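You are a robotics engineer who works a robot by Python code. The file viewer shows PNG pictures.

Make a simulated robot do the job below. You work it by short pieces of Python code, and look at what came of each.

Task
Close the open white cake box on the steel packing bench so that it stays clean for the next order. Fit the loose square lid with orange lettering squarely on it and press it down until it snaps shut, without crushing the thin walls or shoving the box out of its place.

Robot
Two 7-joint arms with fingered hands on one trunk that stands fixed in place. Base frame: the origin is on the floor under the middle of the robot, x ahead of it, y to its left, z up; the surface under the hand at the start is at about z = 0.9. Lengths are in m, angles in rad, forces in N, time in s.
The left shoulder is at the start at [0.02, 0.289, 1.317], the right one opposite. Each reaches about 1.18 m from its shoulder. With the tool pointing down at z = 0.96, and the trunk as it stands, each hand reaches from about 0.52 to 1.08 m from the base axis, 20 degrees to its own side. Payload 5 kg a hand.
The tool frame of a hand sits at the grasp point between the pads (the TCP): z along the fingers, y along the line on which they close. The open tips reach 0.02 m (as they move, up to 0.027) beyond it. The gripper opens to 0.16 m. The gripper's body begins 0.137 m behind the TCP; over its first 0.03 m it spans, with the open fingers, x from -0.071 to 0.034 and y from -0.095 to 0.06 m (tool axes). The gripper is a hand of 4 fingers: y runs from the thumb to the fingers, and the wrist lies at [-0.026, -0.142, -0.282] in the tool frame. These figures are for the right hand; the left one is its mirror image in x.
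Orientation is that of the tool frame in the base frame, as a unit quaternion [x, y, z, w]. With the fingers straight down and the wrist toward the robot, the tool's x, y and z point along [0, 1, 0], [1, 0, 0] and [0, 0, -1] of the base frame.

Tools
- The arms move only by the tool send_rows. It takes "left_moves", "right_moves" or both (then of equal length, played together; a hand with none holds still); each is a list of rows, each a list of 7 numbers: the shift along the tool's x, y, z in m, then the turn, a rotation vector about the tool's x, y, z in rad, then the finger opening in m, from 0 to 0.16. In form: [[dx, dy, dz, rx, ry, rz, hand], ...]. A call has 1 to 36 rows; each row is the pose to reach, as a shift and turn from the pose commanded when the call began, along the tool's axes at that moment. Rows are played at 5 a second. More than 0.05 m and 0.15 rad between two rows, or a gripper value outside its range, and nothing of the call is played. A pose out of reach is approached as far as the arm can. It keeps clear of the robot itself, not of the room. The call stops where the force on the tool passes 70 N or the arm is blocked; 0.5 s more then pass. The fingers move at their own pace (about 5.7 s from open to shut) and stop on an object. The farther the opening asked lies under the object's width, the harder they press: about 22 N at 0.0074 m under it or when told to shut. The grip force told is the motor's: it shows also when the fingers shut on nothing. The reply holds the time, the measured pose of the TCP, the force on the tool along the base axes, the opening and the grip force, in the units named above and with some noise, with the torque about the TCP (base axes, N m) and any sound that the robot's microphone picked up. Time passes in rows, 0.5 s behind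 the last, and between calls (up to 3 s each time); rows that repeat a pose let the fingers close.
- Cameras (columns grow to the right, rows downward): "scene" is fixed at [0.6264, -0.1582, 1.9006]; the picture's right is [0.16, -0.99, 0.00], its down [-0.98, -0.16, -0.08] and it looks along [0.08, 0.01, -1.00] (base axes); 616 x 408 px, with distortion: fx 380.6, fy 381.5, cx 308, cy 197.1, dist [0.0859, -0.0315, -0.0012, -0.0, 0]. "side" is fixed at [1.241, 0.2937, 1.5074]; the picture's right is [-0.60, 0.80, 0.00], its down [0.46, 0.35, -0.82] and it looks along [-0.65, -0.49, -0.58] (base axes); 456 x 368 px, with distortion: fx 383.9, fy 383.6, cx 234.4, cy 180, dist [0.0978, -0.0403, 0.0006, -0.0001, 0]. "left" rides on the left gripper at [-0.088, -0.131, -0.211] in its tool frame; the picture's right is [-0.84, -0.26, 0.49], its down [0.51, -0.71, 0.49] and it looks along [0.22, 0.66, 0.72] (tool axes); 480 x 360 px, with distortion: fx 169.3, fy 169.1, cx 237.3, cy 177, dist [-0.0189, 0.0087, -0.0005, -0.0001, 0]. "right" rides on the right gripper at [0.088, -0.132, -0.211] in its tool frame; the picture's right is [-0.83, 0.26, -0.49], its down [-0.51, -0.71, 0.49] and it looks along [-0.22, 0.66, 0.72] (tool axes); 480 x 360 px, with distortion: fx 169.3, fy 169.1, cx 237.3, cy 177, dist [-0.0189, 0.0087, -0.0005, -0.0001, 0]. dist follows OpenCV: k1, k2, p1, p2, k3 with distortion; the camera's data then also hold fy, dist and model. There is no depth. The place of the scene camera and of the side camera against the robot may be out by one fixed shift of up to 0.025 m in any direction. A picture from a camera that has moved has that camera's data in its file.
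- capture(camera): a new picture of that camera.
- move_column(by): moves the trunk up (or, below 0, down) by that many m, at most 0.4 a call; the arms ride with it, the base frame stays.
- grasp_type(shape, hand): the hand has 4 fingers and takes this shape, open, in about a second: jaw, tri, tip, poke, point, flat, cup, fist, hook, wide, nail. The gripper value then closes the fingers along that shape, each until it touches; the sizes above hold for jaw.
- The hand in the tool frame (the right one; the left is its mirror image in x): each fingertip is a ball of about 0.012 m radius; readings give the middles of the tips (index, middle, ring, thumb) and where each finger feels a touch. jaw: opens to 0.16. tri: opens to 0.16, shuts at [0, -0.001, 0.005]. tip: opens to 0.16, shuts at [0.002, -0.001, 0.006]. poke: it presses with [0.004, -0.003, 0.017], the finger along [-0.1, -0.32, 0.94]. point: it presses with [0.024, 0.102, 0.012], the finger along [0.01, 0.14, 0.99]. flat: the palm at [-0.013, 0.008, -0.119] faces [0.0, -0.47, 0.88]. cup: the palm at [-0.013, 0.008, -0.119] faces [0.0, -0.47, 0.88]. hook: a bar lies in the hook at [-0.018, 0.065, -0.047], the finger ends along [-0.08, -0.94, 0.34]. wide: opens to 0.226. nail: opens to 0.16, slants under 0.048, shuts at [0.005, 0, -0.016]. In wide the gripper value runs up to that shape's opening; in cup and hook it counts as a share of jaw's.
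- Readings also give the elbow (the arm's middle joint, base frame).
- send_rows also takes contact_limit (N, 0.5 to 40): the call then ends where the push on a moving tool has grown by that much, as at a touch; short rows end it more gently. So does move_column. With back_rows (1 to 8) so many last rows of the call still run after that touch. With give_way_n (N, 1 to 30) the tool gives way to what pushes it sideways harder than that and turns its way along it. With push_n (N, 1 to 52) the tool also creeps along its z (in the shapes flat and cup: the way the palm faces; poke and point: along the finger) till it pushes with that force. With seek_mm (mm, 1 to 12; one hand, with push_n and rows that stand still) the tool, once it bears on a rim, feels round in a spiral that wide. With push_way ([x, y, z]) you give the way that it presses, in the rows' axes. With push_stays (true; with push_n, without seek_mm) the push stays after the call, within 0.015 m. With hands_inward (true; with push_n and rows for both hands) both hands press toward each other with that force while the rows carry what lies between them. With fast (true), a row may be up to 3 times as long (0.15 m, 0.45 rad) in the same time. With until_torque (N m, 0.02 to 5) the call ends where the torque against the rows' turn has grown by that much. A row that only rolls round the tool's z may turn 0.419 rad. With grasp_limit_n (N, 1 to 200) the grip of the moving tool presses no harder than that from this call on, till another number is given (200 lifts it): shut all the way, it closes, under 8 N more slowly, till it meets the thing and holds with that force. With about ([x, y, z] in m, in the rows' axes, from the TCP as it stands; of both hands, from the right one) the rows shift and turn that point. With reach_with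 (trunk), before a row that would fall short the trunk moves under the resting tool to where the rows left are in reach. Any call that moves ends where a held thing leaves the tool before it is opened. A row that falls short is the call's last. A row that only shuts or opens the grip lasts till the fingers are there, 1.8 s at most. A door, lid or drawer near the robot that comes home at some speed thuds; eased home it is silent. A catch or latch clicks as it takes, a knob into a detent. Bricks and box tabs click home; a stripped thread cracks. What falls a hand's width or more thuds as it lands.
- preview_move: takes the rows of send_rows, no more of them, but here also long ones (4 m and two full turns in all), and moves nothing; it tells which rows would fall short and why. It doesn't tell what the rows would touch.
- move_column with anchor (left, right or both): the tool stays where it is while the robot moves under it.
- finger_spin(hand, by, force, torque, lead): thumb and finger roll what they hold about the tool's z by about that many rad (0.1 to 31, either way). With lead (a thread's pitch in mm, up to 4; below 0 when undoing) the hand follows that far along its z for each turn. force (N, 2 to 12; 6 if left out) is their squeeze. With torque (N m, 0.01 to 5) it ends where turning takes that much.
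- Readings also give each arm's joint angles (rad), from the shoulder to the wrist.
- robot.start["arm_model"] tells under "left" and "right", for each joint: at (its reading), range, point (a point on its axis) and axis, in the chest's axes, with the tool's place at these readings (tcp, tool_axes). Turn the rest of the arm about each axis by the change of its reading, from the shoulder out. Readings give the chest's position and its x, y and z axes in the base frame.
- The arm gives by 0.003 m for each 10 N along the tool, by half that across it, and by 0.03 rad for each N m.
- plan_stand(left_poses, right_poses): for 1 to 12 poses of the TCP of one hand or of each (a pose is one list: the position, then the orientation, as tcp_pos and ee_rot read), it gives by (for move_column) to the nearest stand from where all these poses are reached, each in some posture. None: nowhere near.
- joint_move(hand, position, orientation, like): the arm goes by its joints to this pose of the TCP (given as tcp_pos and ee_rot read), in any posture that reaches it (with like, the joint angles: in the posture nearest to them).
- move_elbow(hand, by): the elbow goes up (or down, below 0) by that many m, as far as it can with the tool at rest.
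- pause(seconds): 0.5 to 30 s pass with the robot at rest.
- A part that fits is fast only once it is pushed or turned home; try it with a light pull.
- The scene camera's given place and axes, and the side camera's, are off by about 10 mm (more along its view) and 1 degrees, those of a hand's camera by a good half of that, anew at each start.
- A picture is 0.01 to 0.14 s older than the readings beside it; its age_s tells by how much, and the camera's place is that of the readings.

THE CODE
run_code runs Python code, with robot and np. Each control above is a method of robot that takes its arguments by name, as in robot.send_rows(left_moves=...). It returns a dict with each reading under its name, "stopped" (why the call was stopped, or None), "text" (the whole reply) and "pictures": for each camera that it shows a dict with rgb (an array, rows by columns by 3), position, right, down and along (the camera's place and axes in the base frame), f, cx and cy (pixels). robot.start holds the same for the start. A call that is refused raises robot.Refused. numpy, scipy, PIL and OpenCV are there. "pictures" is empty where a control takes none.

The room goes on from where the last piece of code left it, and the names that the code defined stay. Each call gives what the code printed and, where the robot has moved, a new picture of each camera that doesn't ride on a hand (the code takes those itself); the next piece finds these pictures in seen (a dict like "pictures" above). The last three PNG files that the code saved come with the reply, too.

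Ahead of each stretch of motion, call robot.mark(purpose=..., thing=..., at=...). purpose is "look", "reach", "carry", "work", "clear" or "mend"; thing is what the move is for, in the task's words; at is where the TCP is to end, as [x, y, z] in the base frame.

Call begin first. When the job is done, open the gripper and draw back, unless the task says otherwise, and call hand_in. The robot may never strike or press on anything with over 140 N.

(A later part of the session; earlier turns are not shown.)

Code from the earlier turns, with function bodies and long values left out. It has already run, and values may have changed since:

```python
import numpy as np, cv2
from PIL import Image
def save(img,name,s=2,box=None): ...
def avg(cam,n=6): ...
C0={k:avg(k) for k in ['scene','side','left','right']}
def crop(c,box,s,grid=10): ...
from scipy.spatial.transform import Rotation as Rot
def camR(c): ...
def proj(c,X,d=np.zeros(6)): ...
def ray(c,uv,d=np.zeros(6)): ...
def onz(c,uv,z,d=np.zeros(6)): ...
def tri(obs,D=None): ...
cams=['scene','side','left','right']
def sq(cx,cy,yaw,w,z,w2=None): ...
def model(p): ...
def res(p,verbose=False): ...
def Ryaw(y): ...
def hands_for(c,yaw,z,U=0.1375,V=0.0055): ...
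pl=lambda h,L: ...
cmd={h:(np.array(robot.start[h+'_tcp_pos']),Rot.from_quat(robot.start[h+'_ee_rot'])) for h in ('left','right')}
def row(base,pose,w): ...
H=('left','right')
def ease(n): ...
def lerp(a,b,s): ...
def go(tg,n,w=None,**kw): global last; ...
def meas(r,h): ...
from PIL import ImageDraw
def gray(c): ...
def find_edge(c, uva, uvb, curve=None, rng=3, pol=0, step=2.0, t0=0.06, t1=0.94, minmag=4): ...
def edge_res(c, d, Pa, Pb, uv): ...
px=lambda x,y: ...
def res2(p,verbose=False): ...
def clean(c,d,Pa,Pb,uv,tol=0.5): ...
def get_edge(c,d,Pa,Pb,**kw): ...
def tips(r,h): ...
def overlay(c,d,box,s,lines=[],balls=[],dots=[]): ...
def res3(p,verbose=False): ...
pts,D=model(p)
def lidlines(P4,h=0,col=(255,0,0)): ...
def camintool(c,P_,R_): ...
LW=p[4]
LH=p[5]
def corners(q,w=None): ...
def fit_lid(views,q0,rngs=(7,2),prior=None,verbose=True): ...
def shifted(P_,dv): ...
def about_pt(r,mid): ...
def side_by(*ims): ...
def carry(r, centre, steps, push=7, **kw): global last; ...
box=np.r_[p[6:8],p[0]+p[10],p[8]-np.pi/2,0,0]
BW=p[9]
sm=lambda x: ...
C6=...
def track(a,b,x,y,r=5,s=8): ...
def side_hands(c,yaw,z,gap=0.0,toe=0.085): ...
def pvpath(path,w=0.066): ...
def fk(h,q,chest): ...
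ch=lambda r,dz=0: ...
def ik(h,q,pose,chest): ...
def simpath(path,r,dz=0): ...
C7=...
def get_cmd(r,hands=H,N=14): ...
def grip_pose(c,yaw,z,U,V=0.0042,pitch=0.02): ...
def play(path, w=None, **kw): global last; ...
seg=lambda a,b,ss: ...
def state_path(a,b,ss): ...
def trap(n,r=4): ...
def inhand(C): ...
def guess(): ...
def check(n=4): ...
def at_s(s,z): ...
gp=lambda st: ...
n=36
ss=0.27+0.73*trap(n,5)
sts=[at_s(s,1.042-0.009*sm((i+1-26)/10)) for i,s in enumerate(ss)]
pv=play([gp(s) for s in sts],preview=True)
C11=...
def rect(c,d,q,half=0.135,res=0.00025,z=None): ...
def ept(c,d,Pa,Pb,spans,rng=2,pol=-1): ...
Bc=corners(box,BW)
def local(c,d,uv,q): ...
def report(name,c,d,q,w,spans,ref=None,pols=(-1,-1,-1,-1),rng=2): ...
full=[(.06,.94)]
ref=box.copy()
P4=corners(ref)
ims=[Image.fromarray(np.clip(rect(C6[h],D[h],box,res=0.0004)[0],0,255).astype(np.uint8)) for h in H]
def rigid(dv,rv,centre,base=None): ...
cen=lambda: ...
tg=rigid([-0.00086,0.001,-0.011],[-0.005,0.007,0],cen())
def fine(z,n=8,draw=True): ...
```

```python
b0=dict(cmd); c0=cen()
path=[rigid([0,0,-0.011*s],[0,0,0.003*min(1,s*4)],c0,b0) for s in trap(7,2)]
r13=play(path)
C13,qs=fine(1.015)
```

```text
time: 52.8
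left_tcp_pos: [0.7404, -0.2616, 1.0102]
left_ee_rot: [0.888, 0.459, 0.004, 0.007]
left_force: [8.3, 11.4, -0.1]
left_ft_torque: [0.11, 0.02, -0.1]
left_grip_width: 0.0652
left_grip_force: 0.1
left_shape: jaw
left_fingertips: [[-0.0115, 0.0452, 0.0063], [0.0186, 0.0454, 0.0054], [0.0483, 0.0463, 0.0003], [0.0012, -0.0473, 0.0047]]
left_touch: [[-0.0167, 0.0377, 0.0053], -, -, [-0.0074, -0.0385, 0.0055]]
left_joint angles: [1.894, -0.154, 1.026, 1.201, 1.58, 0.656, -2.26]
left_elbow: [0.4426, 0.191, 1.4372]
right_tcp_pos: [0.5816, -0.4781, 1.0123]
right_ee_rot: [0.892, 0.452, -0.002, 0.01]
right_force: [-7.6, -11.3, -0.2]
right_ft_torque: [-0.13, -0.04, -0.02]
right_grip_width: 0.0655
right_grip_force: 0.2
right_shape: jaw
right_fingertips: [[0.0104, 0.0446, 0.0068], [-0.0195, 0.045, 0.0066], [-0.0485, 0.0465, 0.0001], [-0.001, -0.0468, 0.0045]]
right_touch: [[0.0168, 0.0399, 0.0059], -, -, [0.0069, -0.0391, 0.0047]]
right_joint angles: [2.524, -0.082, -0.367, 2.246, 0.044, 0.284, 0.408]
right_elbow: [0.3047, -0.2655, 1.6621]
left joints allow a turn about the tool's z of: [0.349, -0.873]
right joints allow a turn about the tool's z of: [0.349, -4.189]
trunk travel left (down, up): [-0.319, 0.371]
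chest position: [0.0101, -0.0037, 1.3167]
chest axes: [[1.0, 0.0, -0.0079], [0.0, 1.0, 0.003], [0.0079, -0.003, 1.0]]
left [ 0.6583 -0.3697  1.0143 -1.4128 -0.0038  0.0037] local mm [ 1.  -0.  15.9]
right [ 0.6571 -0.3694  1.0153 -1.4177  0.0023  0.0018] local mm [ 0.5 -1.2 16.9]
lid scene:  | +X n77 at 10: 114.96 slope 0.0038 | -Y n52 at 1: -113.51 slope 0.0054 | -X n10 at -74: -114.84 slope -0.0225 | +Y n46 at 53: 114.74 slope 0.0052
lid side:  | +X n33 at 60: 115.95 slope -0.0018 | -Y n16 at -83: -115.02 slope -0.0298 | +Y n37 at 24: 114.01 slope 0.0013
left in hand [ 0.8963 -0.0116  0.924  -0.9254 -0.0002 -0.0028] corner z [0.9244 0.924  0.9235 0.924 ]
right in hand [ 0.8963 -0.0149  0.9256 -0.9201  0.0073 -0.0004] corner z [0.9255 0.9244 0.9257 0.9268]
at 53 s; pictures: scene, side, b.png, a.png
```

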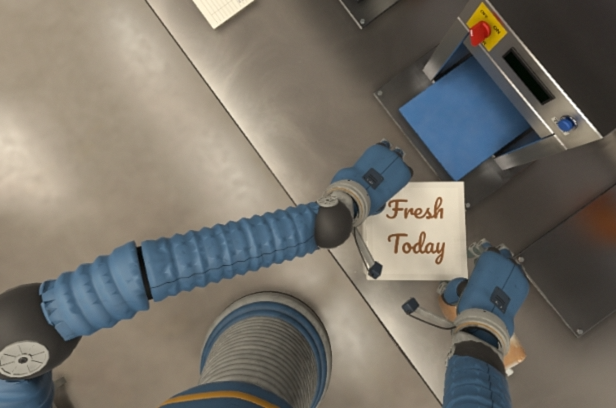

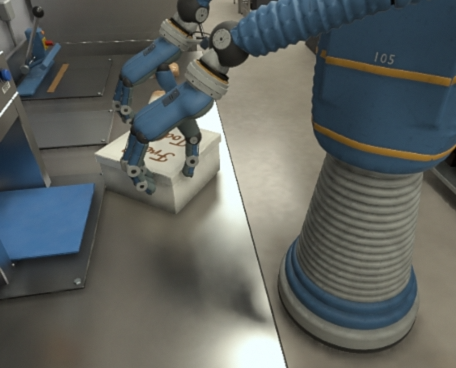

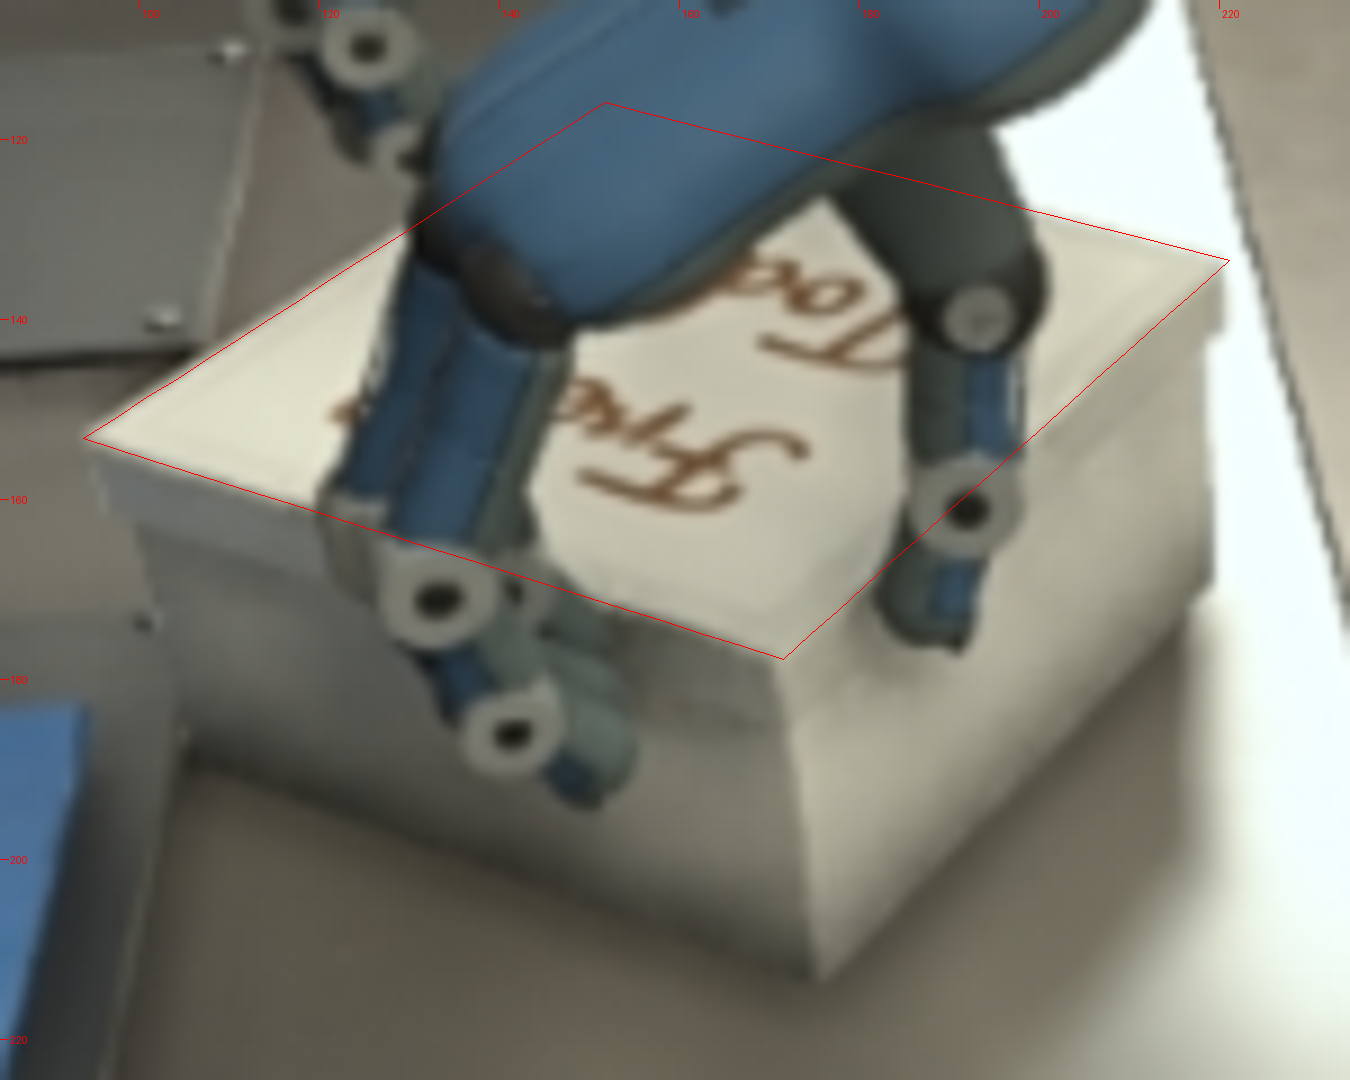

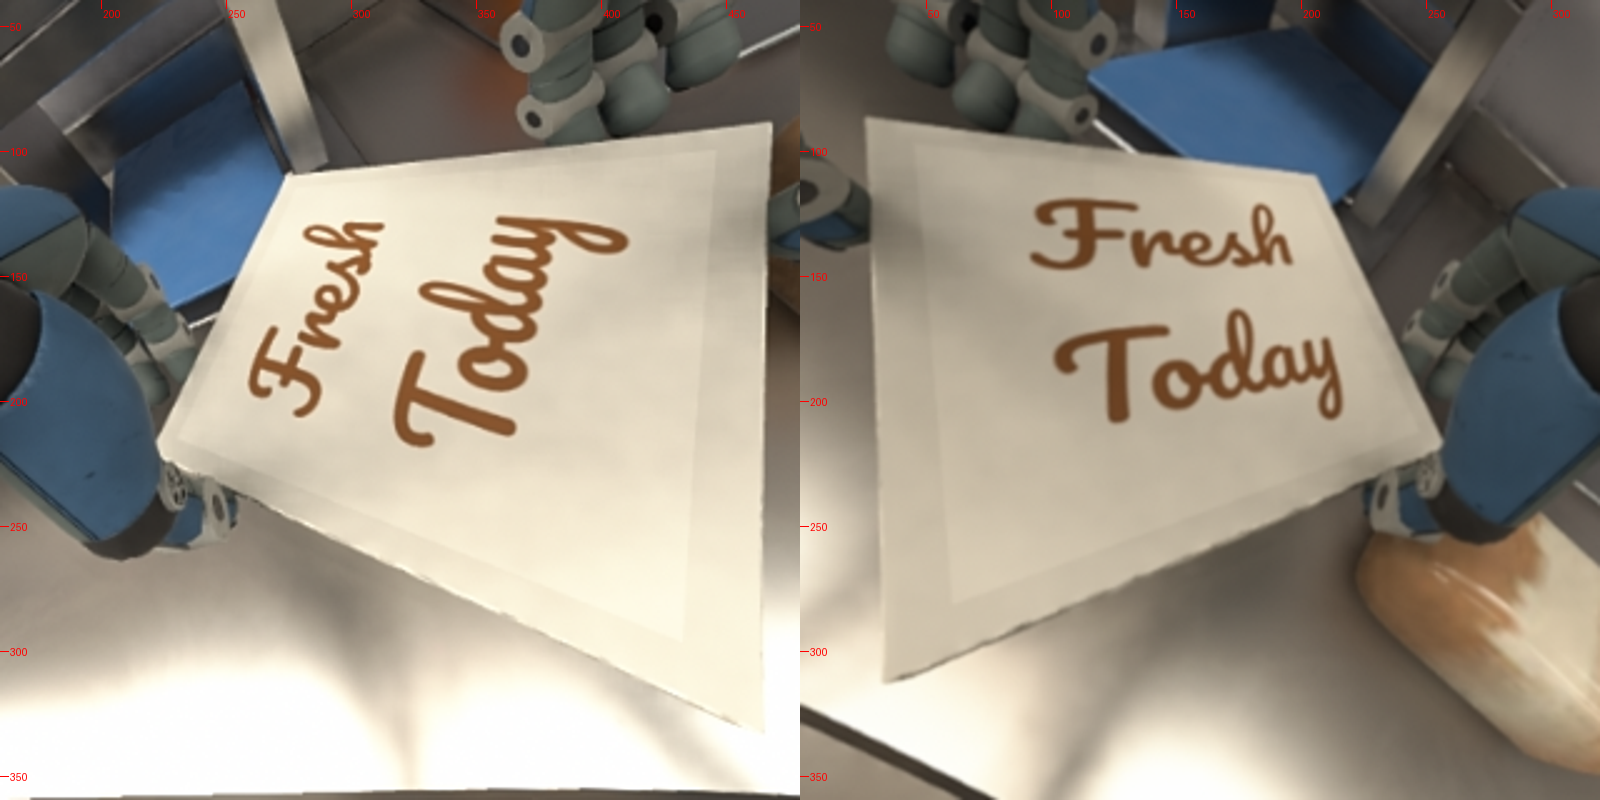

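```python
b0=dict(cmd); c0=cen()
path=[rigid([-0.0003*s,0.0004*s,-0.013*s],[0,0,0],c0,b0) for s in np.r_[trap(8,2),1,1]]
r14=play(path)
C14,qs=fine(1.005)
```

```text
time: 55.4
left_tcp_pos: [0.738, -0.2594, 0.9987]
left_ee_rot: [0.889, 0.458, 0.002, 0.007]
left_force: [7.0, 10.7, -0.7]
left_mean force: [7.12, 10.73, 0.25]
left_ft_torque: [0.08, -0.04, -0.14]
left_grip_width: 0.0657
left_grip_force: 0.1
left_shape: jaw
left_fingertips: [[-0.0115, 0.0452, 0.0063], [0.0186, 0.0454, 0.0054], [0.0483, 0.0463, 0.0003], [-0.0006, -0.0464, 0.0047]]
left_touch: [[-0.0169, 0.0371, 0.0059], -, -, [-0.0082, -0.0382, 0.005]]
left_joint angles: [1.881, -0.155, 1.012, 1.204, 1.559, 0.641, -2.241]
left_elbow: [0.4426, 0.1897, 1.4347]
right_tcp_pos: [0.582, -0.4782, 0.9982]
right_ee_rot: [0.892, 0.452, -0.003, 0.009]
right_force: [-6.6, -10.8, -0.2]
right_mean force: [-7.01, -10.95, -0.04]
right_ft_torque: [-0.06, 0.04, 0.0]
right_grip_width: 0.0658
right_grip_force: 0.1
right_shape: jaw
right_fingertips: [[0.0112, 0.0447, 0.0069], [-0.0195, 0.045, 0.0066], [-0.0485, 0.0465, 0.0001], [0.0005, -0.0459, 0.0053]]
right_touch: [[0.0179, 0.039, 0.0062], -, -, [0.0075, -0.0392, 0.0054]]
right_joint angles: [2.494, -0.077, -0.363, 2.244, 0.049, 0.311, 0.41]
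right_elbow: [0.3174, -0.2671, 1.6553]
left joints allow a turn about the tool's z of: [0.349, -0.873]
right joints allow a turn about the tool's z of: [0.349, -4.189]
trunk travel left (down, up): [-0.319, 0.371]
chest position: [0.0101, -0.0037, 1.3167]
chest axes: [[1.0, 0.0, -0.0079], [0.0, 1.0, 0.003], [0.0079, -0.003, 1.0]]
left [ 0.6575 -0.3687  1.0007 -1.4104 -0.0031  0.0028] local mm [-0.1 -0.6  2.4]
right [ 0.6548 -0.3697  1.0018 -1.4142 -0.0007  0.0002] local mm [ 0.6 -3.4  3.4]
lid scene:  | +X n76 at 10: 114.55 slope 0.0030 | -Y n51 at 1: -114.53 slope 0.0116 | -X n11 at -69: -115.84 slope -0.0274 | +Y n45 at 53: 114.37 slope 0.0078
lid side:  | +X n33 at 60: 115.66 slope 0.0064 | -Y n16 at -83: -116.00 slope -0.0186 | +Y n36 at 22: 112.87 slope -0.0020
left in hand [ 0.8968 -0.0119  0.9238 -0.9218  0.0019 -0.0042] corner z [0.9245 0.9234 0.9232 0.9242]
right in hand [ 0.896  -0.0144  0.9258 -0.9183  0.0084 -0.0048] corner z [0.9264 0.9244 0.9252 0.9273]
at 55 s; pictures: scene, side, b.png, a.png
```

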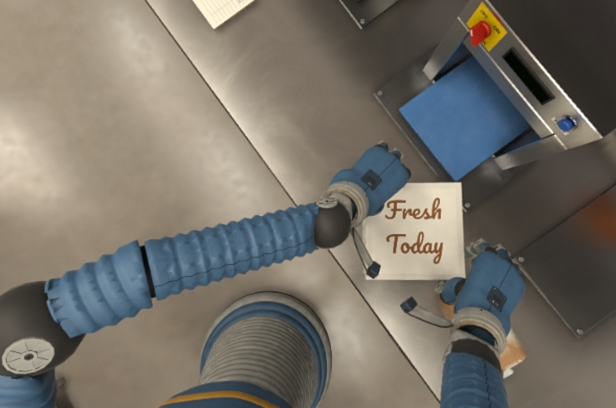

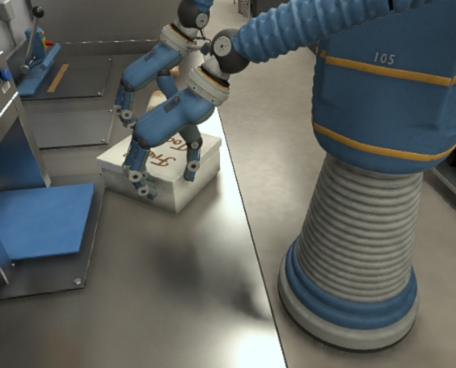

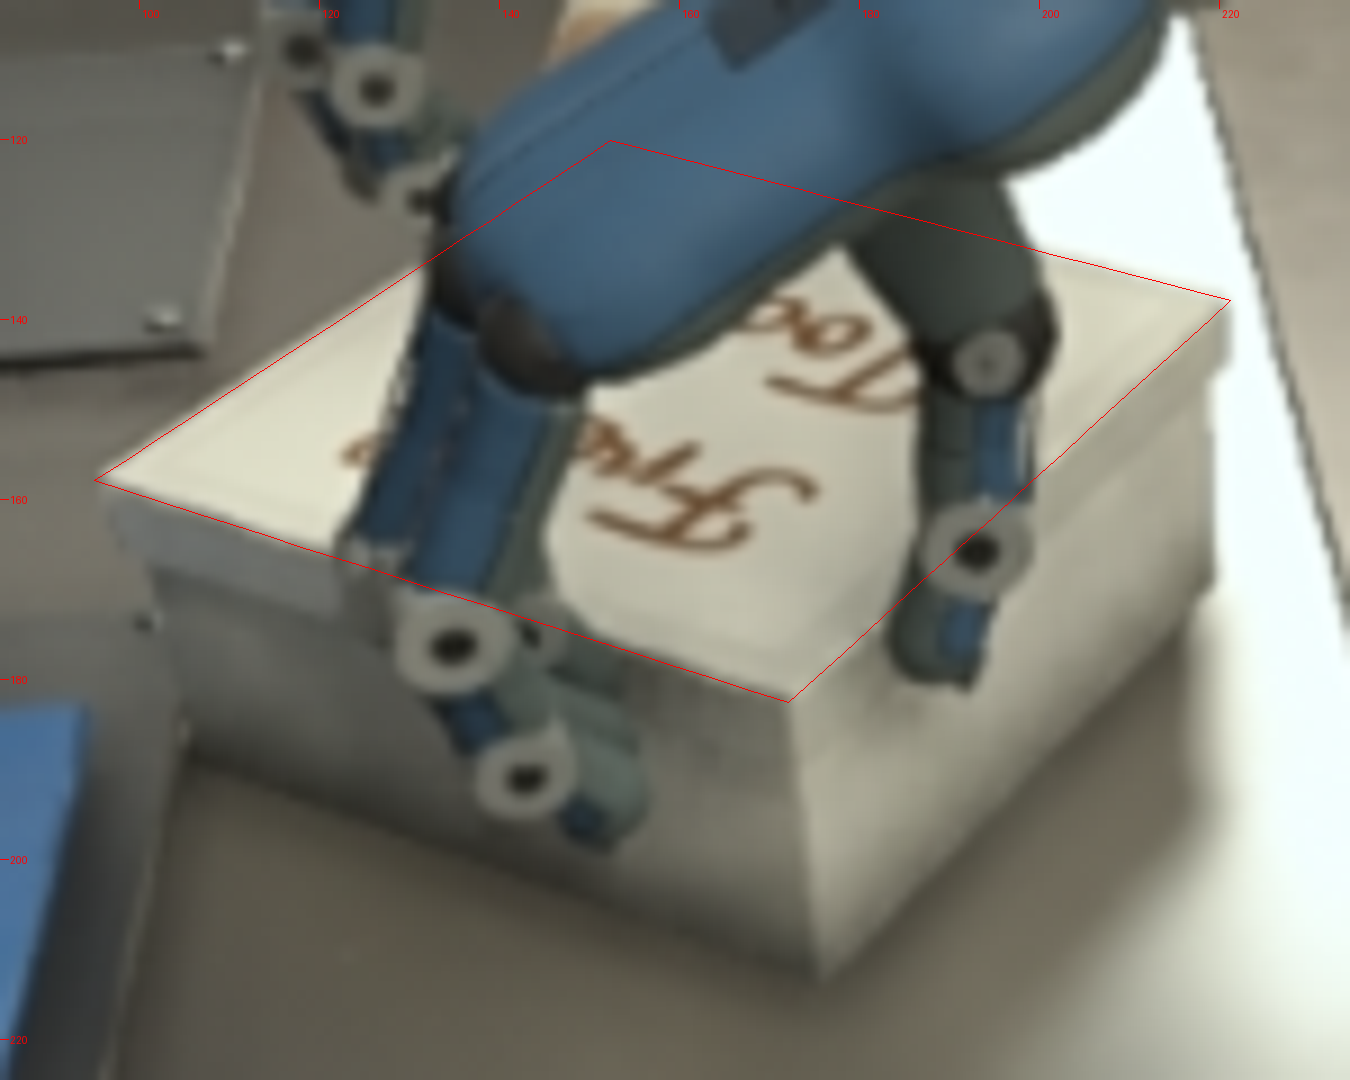

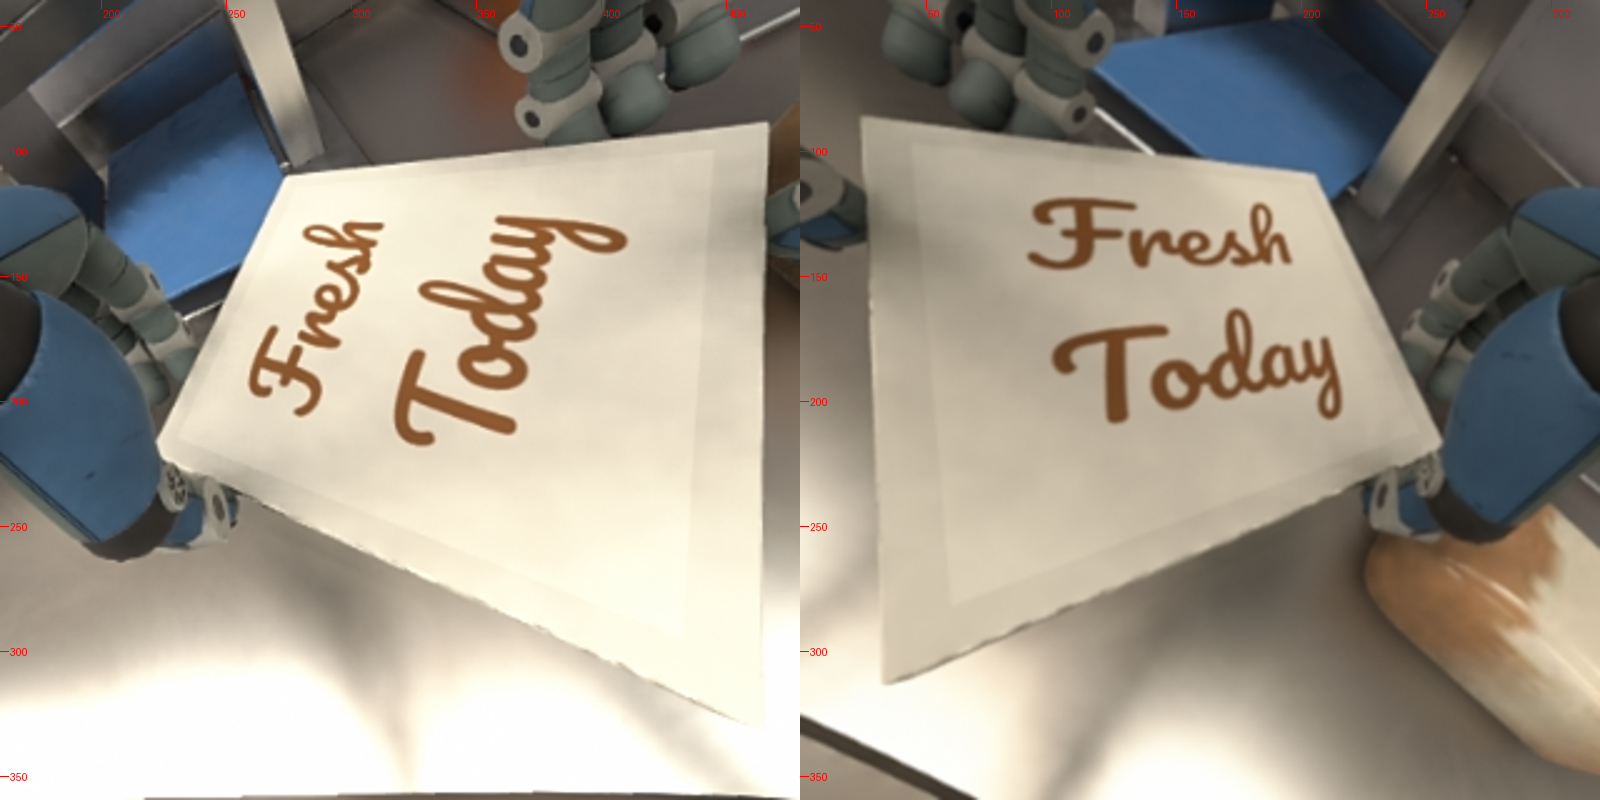

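```python
robot.mark(purpose='work',thing='square lid with orange lettering',at=[0.582,-0.478,0.993])
b0=dict(cmd); c0=cen()
path=[rigid([0,0,-0.006*s],[0,0,0],c0,b0) for s in np.r_[trap(6,2),1,1,1]]
r15=play(path)
C15,qs=fine(1.001,draw=False)
```

```text
time: 57.6
left_tcp_pos: [0.7396, -0.2599, 0.9952]
left_ee_rot: [0.889, 0.458, 0.002, 0.008]
left_force: [6.2, 11.6, 7.7]
left_mean force: [7.16, 12.29, 6.62]
left_ft_torque: [0.06, 0.07, -0.08]
left_grip_width: 0.0663
left_grip_force: 0.0
left_shape: jaw
left_fingertips: [[-0.0115, 0.0452, 0.0063], [0.0186, 0.0454, 0.0054], [0.0483, 0.0463, 0.0003], [-0.0002, -0.047, 0.0046]]
left_touch: [[-0.0174, 0.0383, 0.0061], -, -, [-0.0074, -0.0382, 0.0047]]
left_joint angles: [1.873, -0.159, 1.012, 1.194, 1.559, 0.637, -2.244]
left_elbow: [0.4432, 0.1916, 1.4332]
right_tcp_pos: [0.5816, -0.4792, 0.9962]
right_ee_rot: [0.891, 0.455, 0.0, 0.009]
right_force: [-9.7, -9.9, 7.4]
right_mean force: [-8.98, -10.96, 6.99]
right_ft_torque: [0.05, 0.05, -0.09]
right_grip_width: 0.0655
right_grip_force: 0.0
right_shape: jaw
right_fingertips: [[0.0102, 0.0455, 0.0054], [-0.0195, 0.045, 0.0066], [-0.0485, 0.0465, 0.0001], [-0.0014, -0.0465, 0.0051]]
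right_touch: [[0.0168, 0.0381, 0.0069], -, -, [0.0065, -0.0394, 0.0051]]
right_joint angles: [2.485, -0.065, -0.363, 2.239, 0.045, 0.323, 0.408]
right_elbow: [0.3179, -0.273, 1.6533]
left joints allow a turn about the tool's z of: [0.349, -0.873]
right joints allow a turn about the tool's z of: [0.349, -4.189]
trunk travel left (down, up): [-0.319, 0.371]
chest position: [0.0088, -0.0023, 1.3168]
chest axes: [[1.0, 0.0, -0.0067], [0.0, 1.0, 0.0023], [0.0067, -0.0023, 1.0]]
heard: snap
left [ 0.6577 -0.3698  0.9994 -1.4085 -0.0038 -0.0006] local mm [ 1.  -0.6  1. ]
right [ 0.6572 -0.3696  1.0005 -1.4125  0.0001 -0.0046] local mm [ 0.8 -1.1  2.2]
lid scene:  | +X n76 at 9: 114.41 slope 0.0040 | -Y n51 at 1: -114.37 slope 0.0102 | -X n13 at -66: -115.41 slope -0.0341 | +Y n45 at 53: 114.39 slope 0.0082
lid side:  | +X n33 at 60: 114.91 slope 0.0000 | -Y n16 at -83: -114.14 slope -0.0090 | +Y n36 at 22: 113.61 slope 0.0038
left in hand [ 0.8962 -0.0116  0.9241 -0.9202  0.0062 -0.0051] corner z [0.9248 0.923  0.9234 0.9252]
right in hand [ 0.8957 -0.0148  0.9258 -0.9207  0.0057 -0.0031] corner z [0.9262 0.9248 0.9255 0.9268]
at 58 s; pictures: scene, side
```

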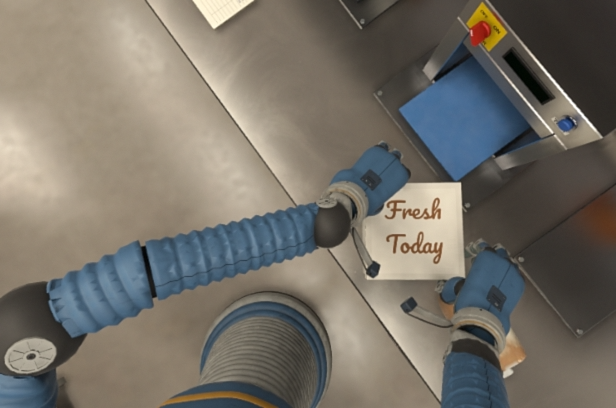

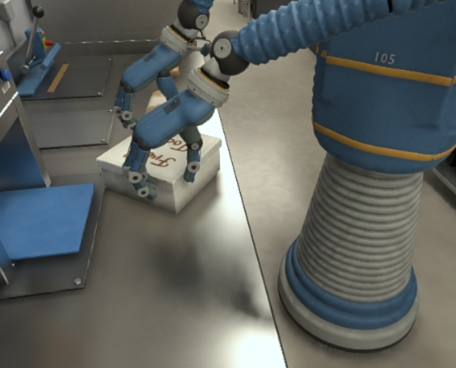

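```python
b1=dict(cmd); c1=cen()
path=[rigid([0,0,0.0095*s],[0,0,0],c1,b1) for s in np.r_[trap(5,2),1,1,1,1,1]]
r16=play(path)
C16,qs=fine(1.005,draw=False)
for C in (C0,C14,C15,C16):
    c=C['side']; bb=box.copy(); bb[2]=0.9006
    report('box bottom',c,D['side'],bb,BW,[[],[],[(.55,.97)],[(.03,.3)]],pols=(0,0,-1,-1),rng=3)
side_by(*[crop(C['side'],(150,130,230,222),6) for C in (C0,C15,C16)]).save('a.png')
print([track(C15['side'],C['side'],176,210,5,4) for C in (C0,C14,C16)],[track(C15['side'],C['side'],218,170,5,4) for C in (C0,C14,C16)])
```

```text
time: 59.7
left_tcp_pos: [0.7379, -0.2592, 1.0004]
left_ee_rot: [0.889, 0.458, 0.002, 0.007]
left_force: [7.6, 10.7, -0.7]
left_mean force: [6.88, 10.16, -0.44]
left_ft_torque: [0.07, -0.01, -0.12]
left_grip_width: 0.0667
left_grip_force: 0.0
left_shape: jaw
left_fingertips: [[-0.0095, 0.0456, 0.0055], [0.0186, 0.0454, 0.0054], [0.0483, 0.0463, 0.0003], [0.0009, -0.047, 0.004]]
left_touch: [[-0.0178, 0.0388, 0.0058], -, -, [-0.0062, -0.0395, 0.0046]]
left_joint angles: [1.883, -0.155, 1.016, 1.204, 1.562, 0.644, -2.246]
left_elbow: [0.4386, 0.1905, 1.4338]
right_tcp_pos: [0.5802, -0.4787, 1.0018]
right_ee_rot: [0.891, 0.454, 0.0, 0.01]
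right_force: [-7.1, -9.9, -0.3]
right_mean force: [-6.85, -10.06, -0.21]
right_ft_torque: [-0.05, 0.0, -0.05]
right_grip_width: 0.0653
right_grip_force: 0.1
right_shape: jaw
right_fingertips: [[0.0104, 0.0447, 0.0066], [-0.0195, 0.045, 0.0066], [-0.0485, 0.0465, 0.0001], [-0.0005, -0.0466, 0.0046]]
right_touch: [[0.0169, 0.039, 0.0056], -, -, [0.0076, -0.0387, 0.0046]]
right_joint angles: [2.501, -0.075, -0.363, 2.248, 0.045, 0.312, 0.407]
right_elbow: [0.3122, -0.268, 1.6554]
left joints allow a turn about the tool's z of: [0.349, -0.873]
right joints allow a turn about the tool's z of: [0.349, -4.189]
trunk travel left (down, up): [-0.319, 0.371]
chest position: [0.0109, -0.0042, 1.3167]
chest axes: [[1.0, 0.0, -0.0079], [0.0, 1.0, 0.003], [0.0079, -0.003, 1.0]]
left [ 0.6583 -0.3701  1.0028 -1.4125 -0.0022  0.0025] local mm [ 1.4 -0.   4.4]
right [ 0.6555 -0.3689  1.0051 -1.416   0.001   0.0022] local mm [-0.2 -2.6  6.8]
lid scene:  | +X n76 at 10: 114.22 slope 0.0018 | -Y n51 at 1: -114.56 slope 0.0081 | -X n10 at -60: -114.13 slope 0.0283 | +Y n45 at 53: 113.90 slope 0.0071
lid side:  | +X n33 at 60: 115.23 slope -0.0011 | -Y n16 at -82: -116.66 slope -0.0146 | +Y n36 at 22: 113.18 slope -0.0002
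left in hand [ 0.8963 -0.0116  0.9241 -0.9234  0.0023 -0.0023] corner z [0.9244 0.9237 0.9238 0.9245]
right in hand [ 0.8968 -0.0145  0.9257 -0.9244  0.0091  0.0008] corner z [0.9254 0.9243 0.926  0.9271]
box bottom:  | -X n27 at 60: -106.64 slope 0.0115
box bottom:  | -X n27 at 61: -107.73 slope 0.0031
box bottom:  | -X n27 at 61: -107.62 slope 0.0077
box bottom:  | -X n27 at 59: -104.99 slope 0.0071 | +Y n9 at -81: 101.33 slope -0.0328
[(array([-0.25,  0.  ]), 1.0), (array([ 0.  , -0.25]), 0.99), (array([-0.25, -1.  ]), 0.98)] [(array([0., 0.]), 1.0), (array([0. , 0.5]), 1.0), (array([ 0.5 , -1.75]), 0.99)]
at 60 s; pictures: scene, side, a.png
```

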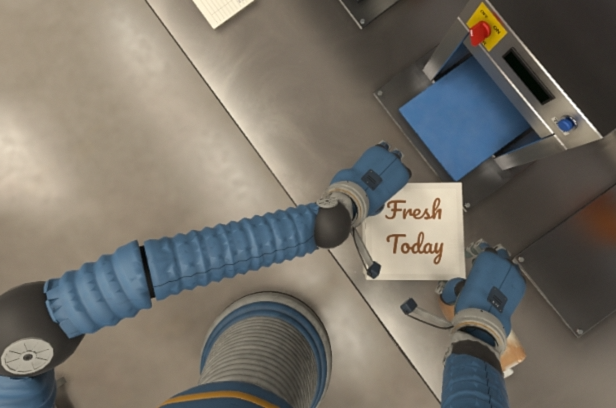

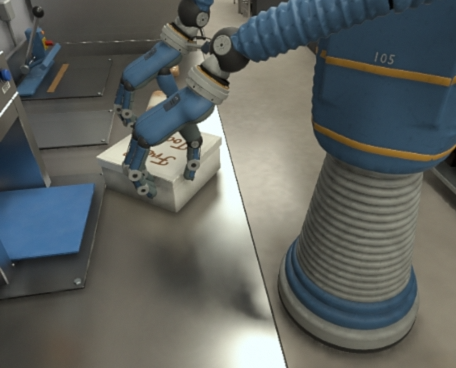

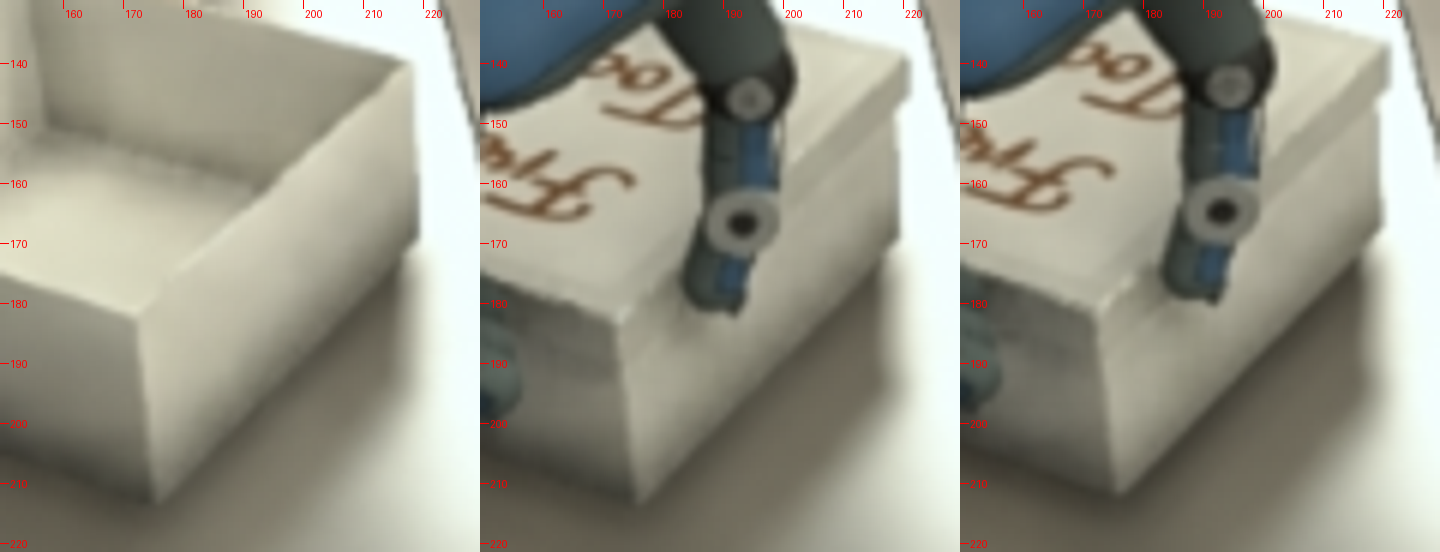

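```python
b2=dict(cmd); c2=cen()
r17=play([rigid([0,0,-0.0052*s],[0,0,0],c2,b2) for s in trap(4,2)])
if not r17['stopped']:
    b3=dict(cmd); ax=b3['left'][0]-b3['right'][0]; ax[2]=0; ax/=np.linalg.norm(ax)
    away={'left':np.array([0.0,0.22,0]),'right':np.array([0.0,-0.07,0])}
    n=26; path=[]; w={h:[] for h in H}
    for t in np.arange(1,n+1)/n:
        x={}
        for h,sg in (('left',1),('right',-1)):
            x[h]=(b3[h][0]+sg*ax*0.016*sm(t/0.25)+np.array([0,0,0.17])*sm((t-0.25)/0.7)+away[h]*sm((t-0.45)/0.55),b3[h][1])
            w[h].append(0.066+0.05*float(np.clip((t-0.1)/0.5,0,1)))
        path.append(x)
    robot.mark(purpose='clear',thing='white cake box',at=[float(v) for v in path[-1]['right'][0]])
    pv=play(path,w,preview=True); print(pv['text'][:80])
    if 'every row is in reach' in pv['text']:
        r18=play(path,w)
        C18={k:avg(k,6) for k in cams}
        ref=box.copy(); ref[2]=1.0005
        q=fit_lid([(C18['scene'],D['scene'],[0,1,3]),(C18['side'],D['side'],[0,2,3])],ref,rngs=(3,2))[0]; print(q.round(4),box.round(4))
        for h in H: print(h,fit_lid([(C18[h],D[h],range(4))],ref,rngs=(3,2))[0].round(4))
        print([track(C0['side'],C18['side'],x,y,5,4) for x,y in ((176,210),(218,170))])
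        side_by(crop(C18['side'],(85,90,235,225),5.5),crop(C18['scene'],(345,165,485,300),5.5)).save('b.png')
        side_by(crop(C18['left'],(0,0,480,360),1.6,50),crop(C18['right'],(0,0,480,360),1.6,50)).save('a.png')
```

```text
time: 61.2
left_tcp_pos: [0.7391, -0.2598, 0.9968]
left_ee_rot: [0.889, 0.458, 0.003, 0.008]
left_force: [7.2, 10.0, 0.8]
left_ft_torque: [0.08, -0.02, -0.12]
left_grip_width: 0.0656
left_grip_force: 0.0
left_shape: jaw
left_fingertips: [[-0.0095, 0.0456, 0.0055], [0.0186, 0.0454, 0.0054], [0.0483, 0.0463, 0.0003], [0.0006, -0.0463, 0.0055]]
left_touch: [[-0.0166, 0.0378, 0.006], -, -, [-0.0074, -0.0387, 0.0053]]
left_joint angles: [1.878, -0.155, 1.012, 1.204, 1.553, 0.637, -2.239]
left_elbow: [0.4413, 0.1924, 1.4324]
right_tcp_pos: [0.5807, -0.4796, 0.997]
right_ee_rot: [0.891, 0.454, -0.002, 0.01]
right_force: [-6.8, -10.8, 0.2]
right_ft_torque: [-0.06, 0.02, -0.11]
right_grip_width: 0.0649
right_grip_force: 0.0
right_shape: jaw
right_fingertips: [[0.0104, 0.0447, 0.0066], [-0.0195, 0.045, 0.0066], [-0.0485, 0.0465, 0.0001], [-0.0005, -0.0466, 0.0046]]
right_touch: [[0.0163, 0.0378, 0.0059], -, -, [0.0075, -0.0396, 0.0049]]
right_joint angles: [2.492, -0.073, -0.363, 2.246, 0.047, 0.321, 0.408]
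right_elbow: [0.3147, -0.268, 1.6541]
left joints allow a turn about the tool's z of: [0.349, -0.873]
right joints allow a turn about the tool's z of: [0.349, -4.189]
trunk travel left (down, up): [-0.319, 0.371]
chest position: [0.0107, -0.0042, 1.3167]
chest axes: [[1.0, 0.0, -0.0079], [0.0, 1.0, 0.003], [0.0079, -0.003, 1.0]]
every row is in reach
left fingertips at the last pose, as now bent (base frame)
time: 68.2
left_tcp_pos: [0.7443, -0.0306, 1.1657]
left_ee_rot: [0.889, 0.457, 0.0, 0.009]
left_force: [0.1, 0.0, 0.4]
left_ft_torque: [-0.04, 0.03, 0.01]
left_grip_width: 0.1146
left_grip_force: 0.0
left_shape: jaw
left_fingertips: [[-0.0099, 0.0701, 0.006], [0.02, 0.07, 0.0062], [0.0482, 0.0714, 0.0002], [0.0006, -0.0719, 0.0048]]
left_joint angles: [2.112, 0.353, 1.105, 1.562, 1.73, 0.752, -2.539]
left_elbow: [0.3958, 0.4104, 1.5272]
right_tcp_pos: [0.5755, -0.5568, 1.1681]
right_ee_rot: [0.889, 0.457, 0.001, 0.011]
right_force: [-0.6, -0.2, -0.1]
right_ft_torque: [0.0, -0.01, 0.02]
right_grip_width: 0.1153
right_grip_force: 0.0
right_shape: jaw
right_fingertips: [[0.0105, 0.0694, 0.0055], [-0.0193, 0.0704, 0.0062], [-0.0488, 0.0709, -0.0008], [-0.0007, -0.0724, 0.0054]]
right_joint angles: [2.848, 0.038, -0.492, 2.136, -0.099, -0.065, 0.271]
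right_elbow: [0.1779, -0.3224, 1.7335]
left joints allow a turn about the tool's z of: [0.175, -2.269]
right joints allow a turn about the tool's z of: [3.316, -0.349]
trunk travel left (down, up): [-0.319, 0.371]
chest position: [0.0103, -0.0017, 1.3161]
chest axes: [[1.0, 0.0, -0.0073], [0.0, 1.0, 0.0016], [0.0073, -0.0016, 1.0]]
[(0, 44), (1, 44), (3, 43), (0, 31), (2, 15), (3, 36)] rms 0.155
[ 0.6578 -0.3709  1.0012 -1.4145 -0.0008 -0.0005] [ 0.6581 -0.3686  0.9984 -1.4166  0.      0.    ]
[(0, 56), (1, 42), (2, 58), (3, 31)] rms 0.203
left [ 0.6579 -0.3707  0.9992 -1.4125 -0.0038  0.0061]
[(0, 43), (1, 88), (3, 69)] rms 0.142
right [ 0.6555 -0.3694  1.0034 -1.4212 -0.0143  0.0161]
[(array([-0.75, -0.75]), 0.98), (array([ 4.  , -2.25]), 0.67)]
at 68 s; pictures: scene, side, b.png, a.png
```

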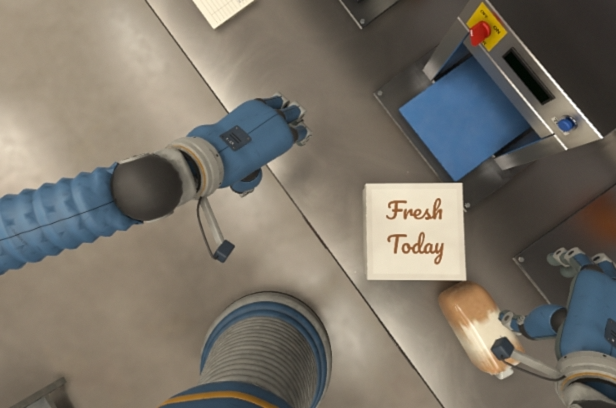

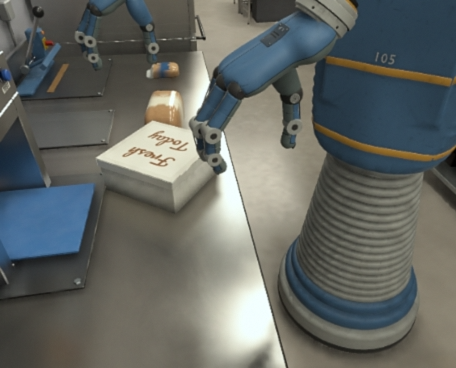

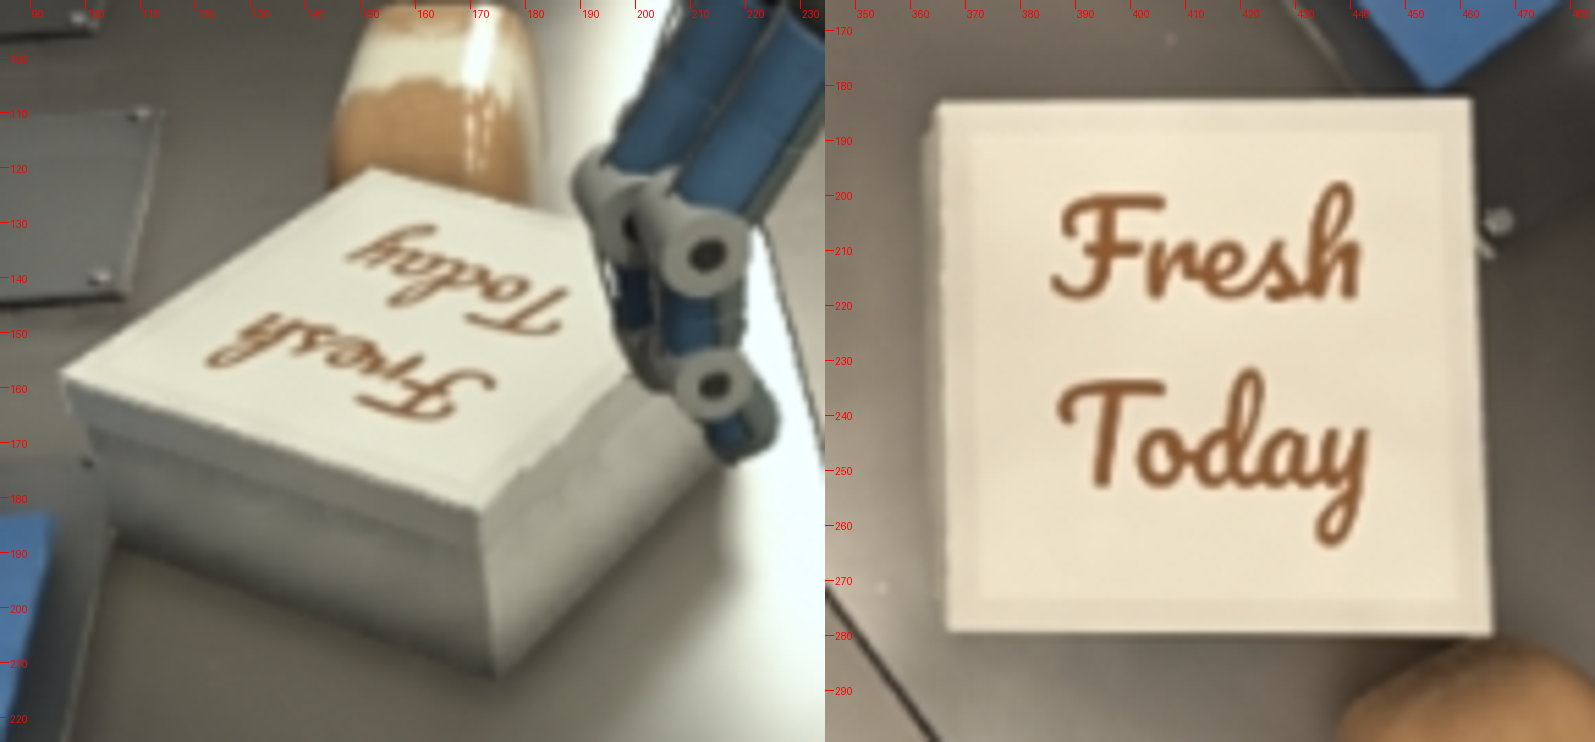

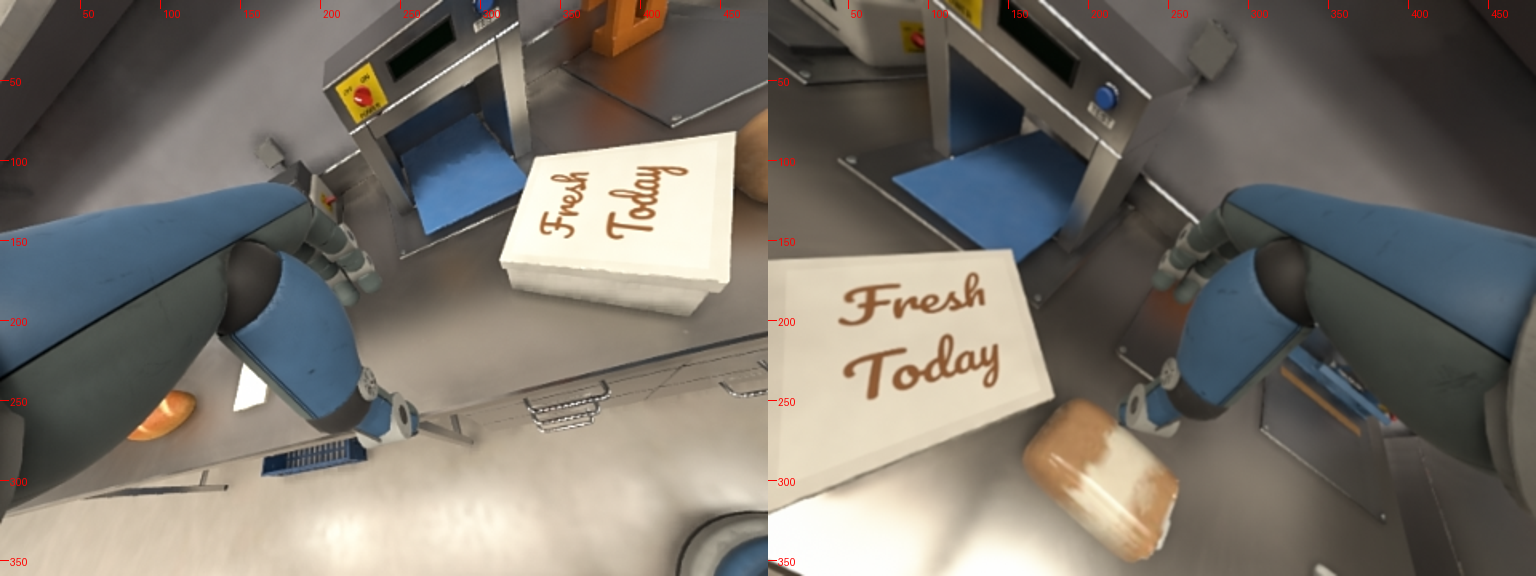

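Request:
hand_in()

```text
Handed in.
```

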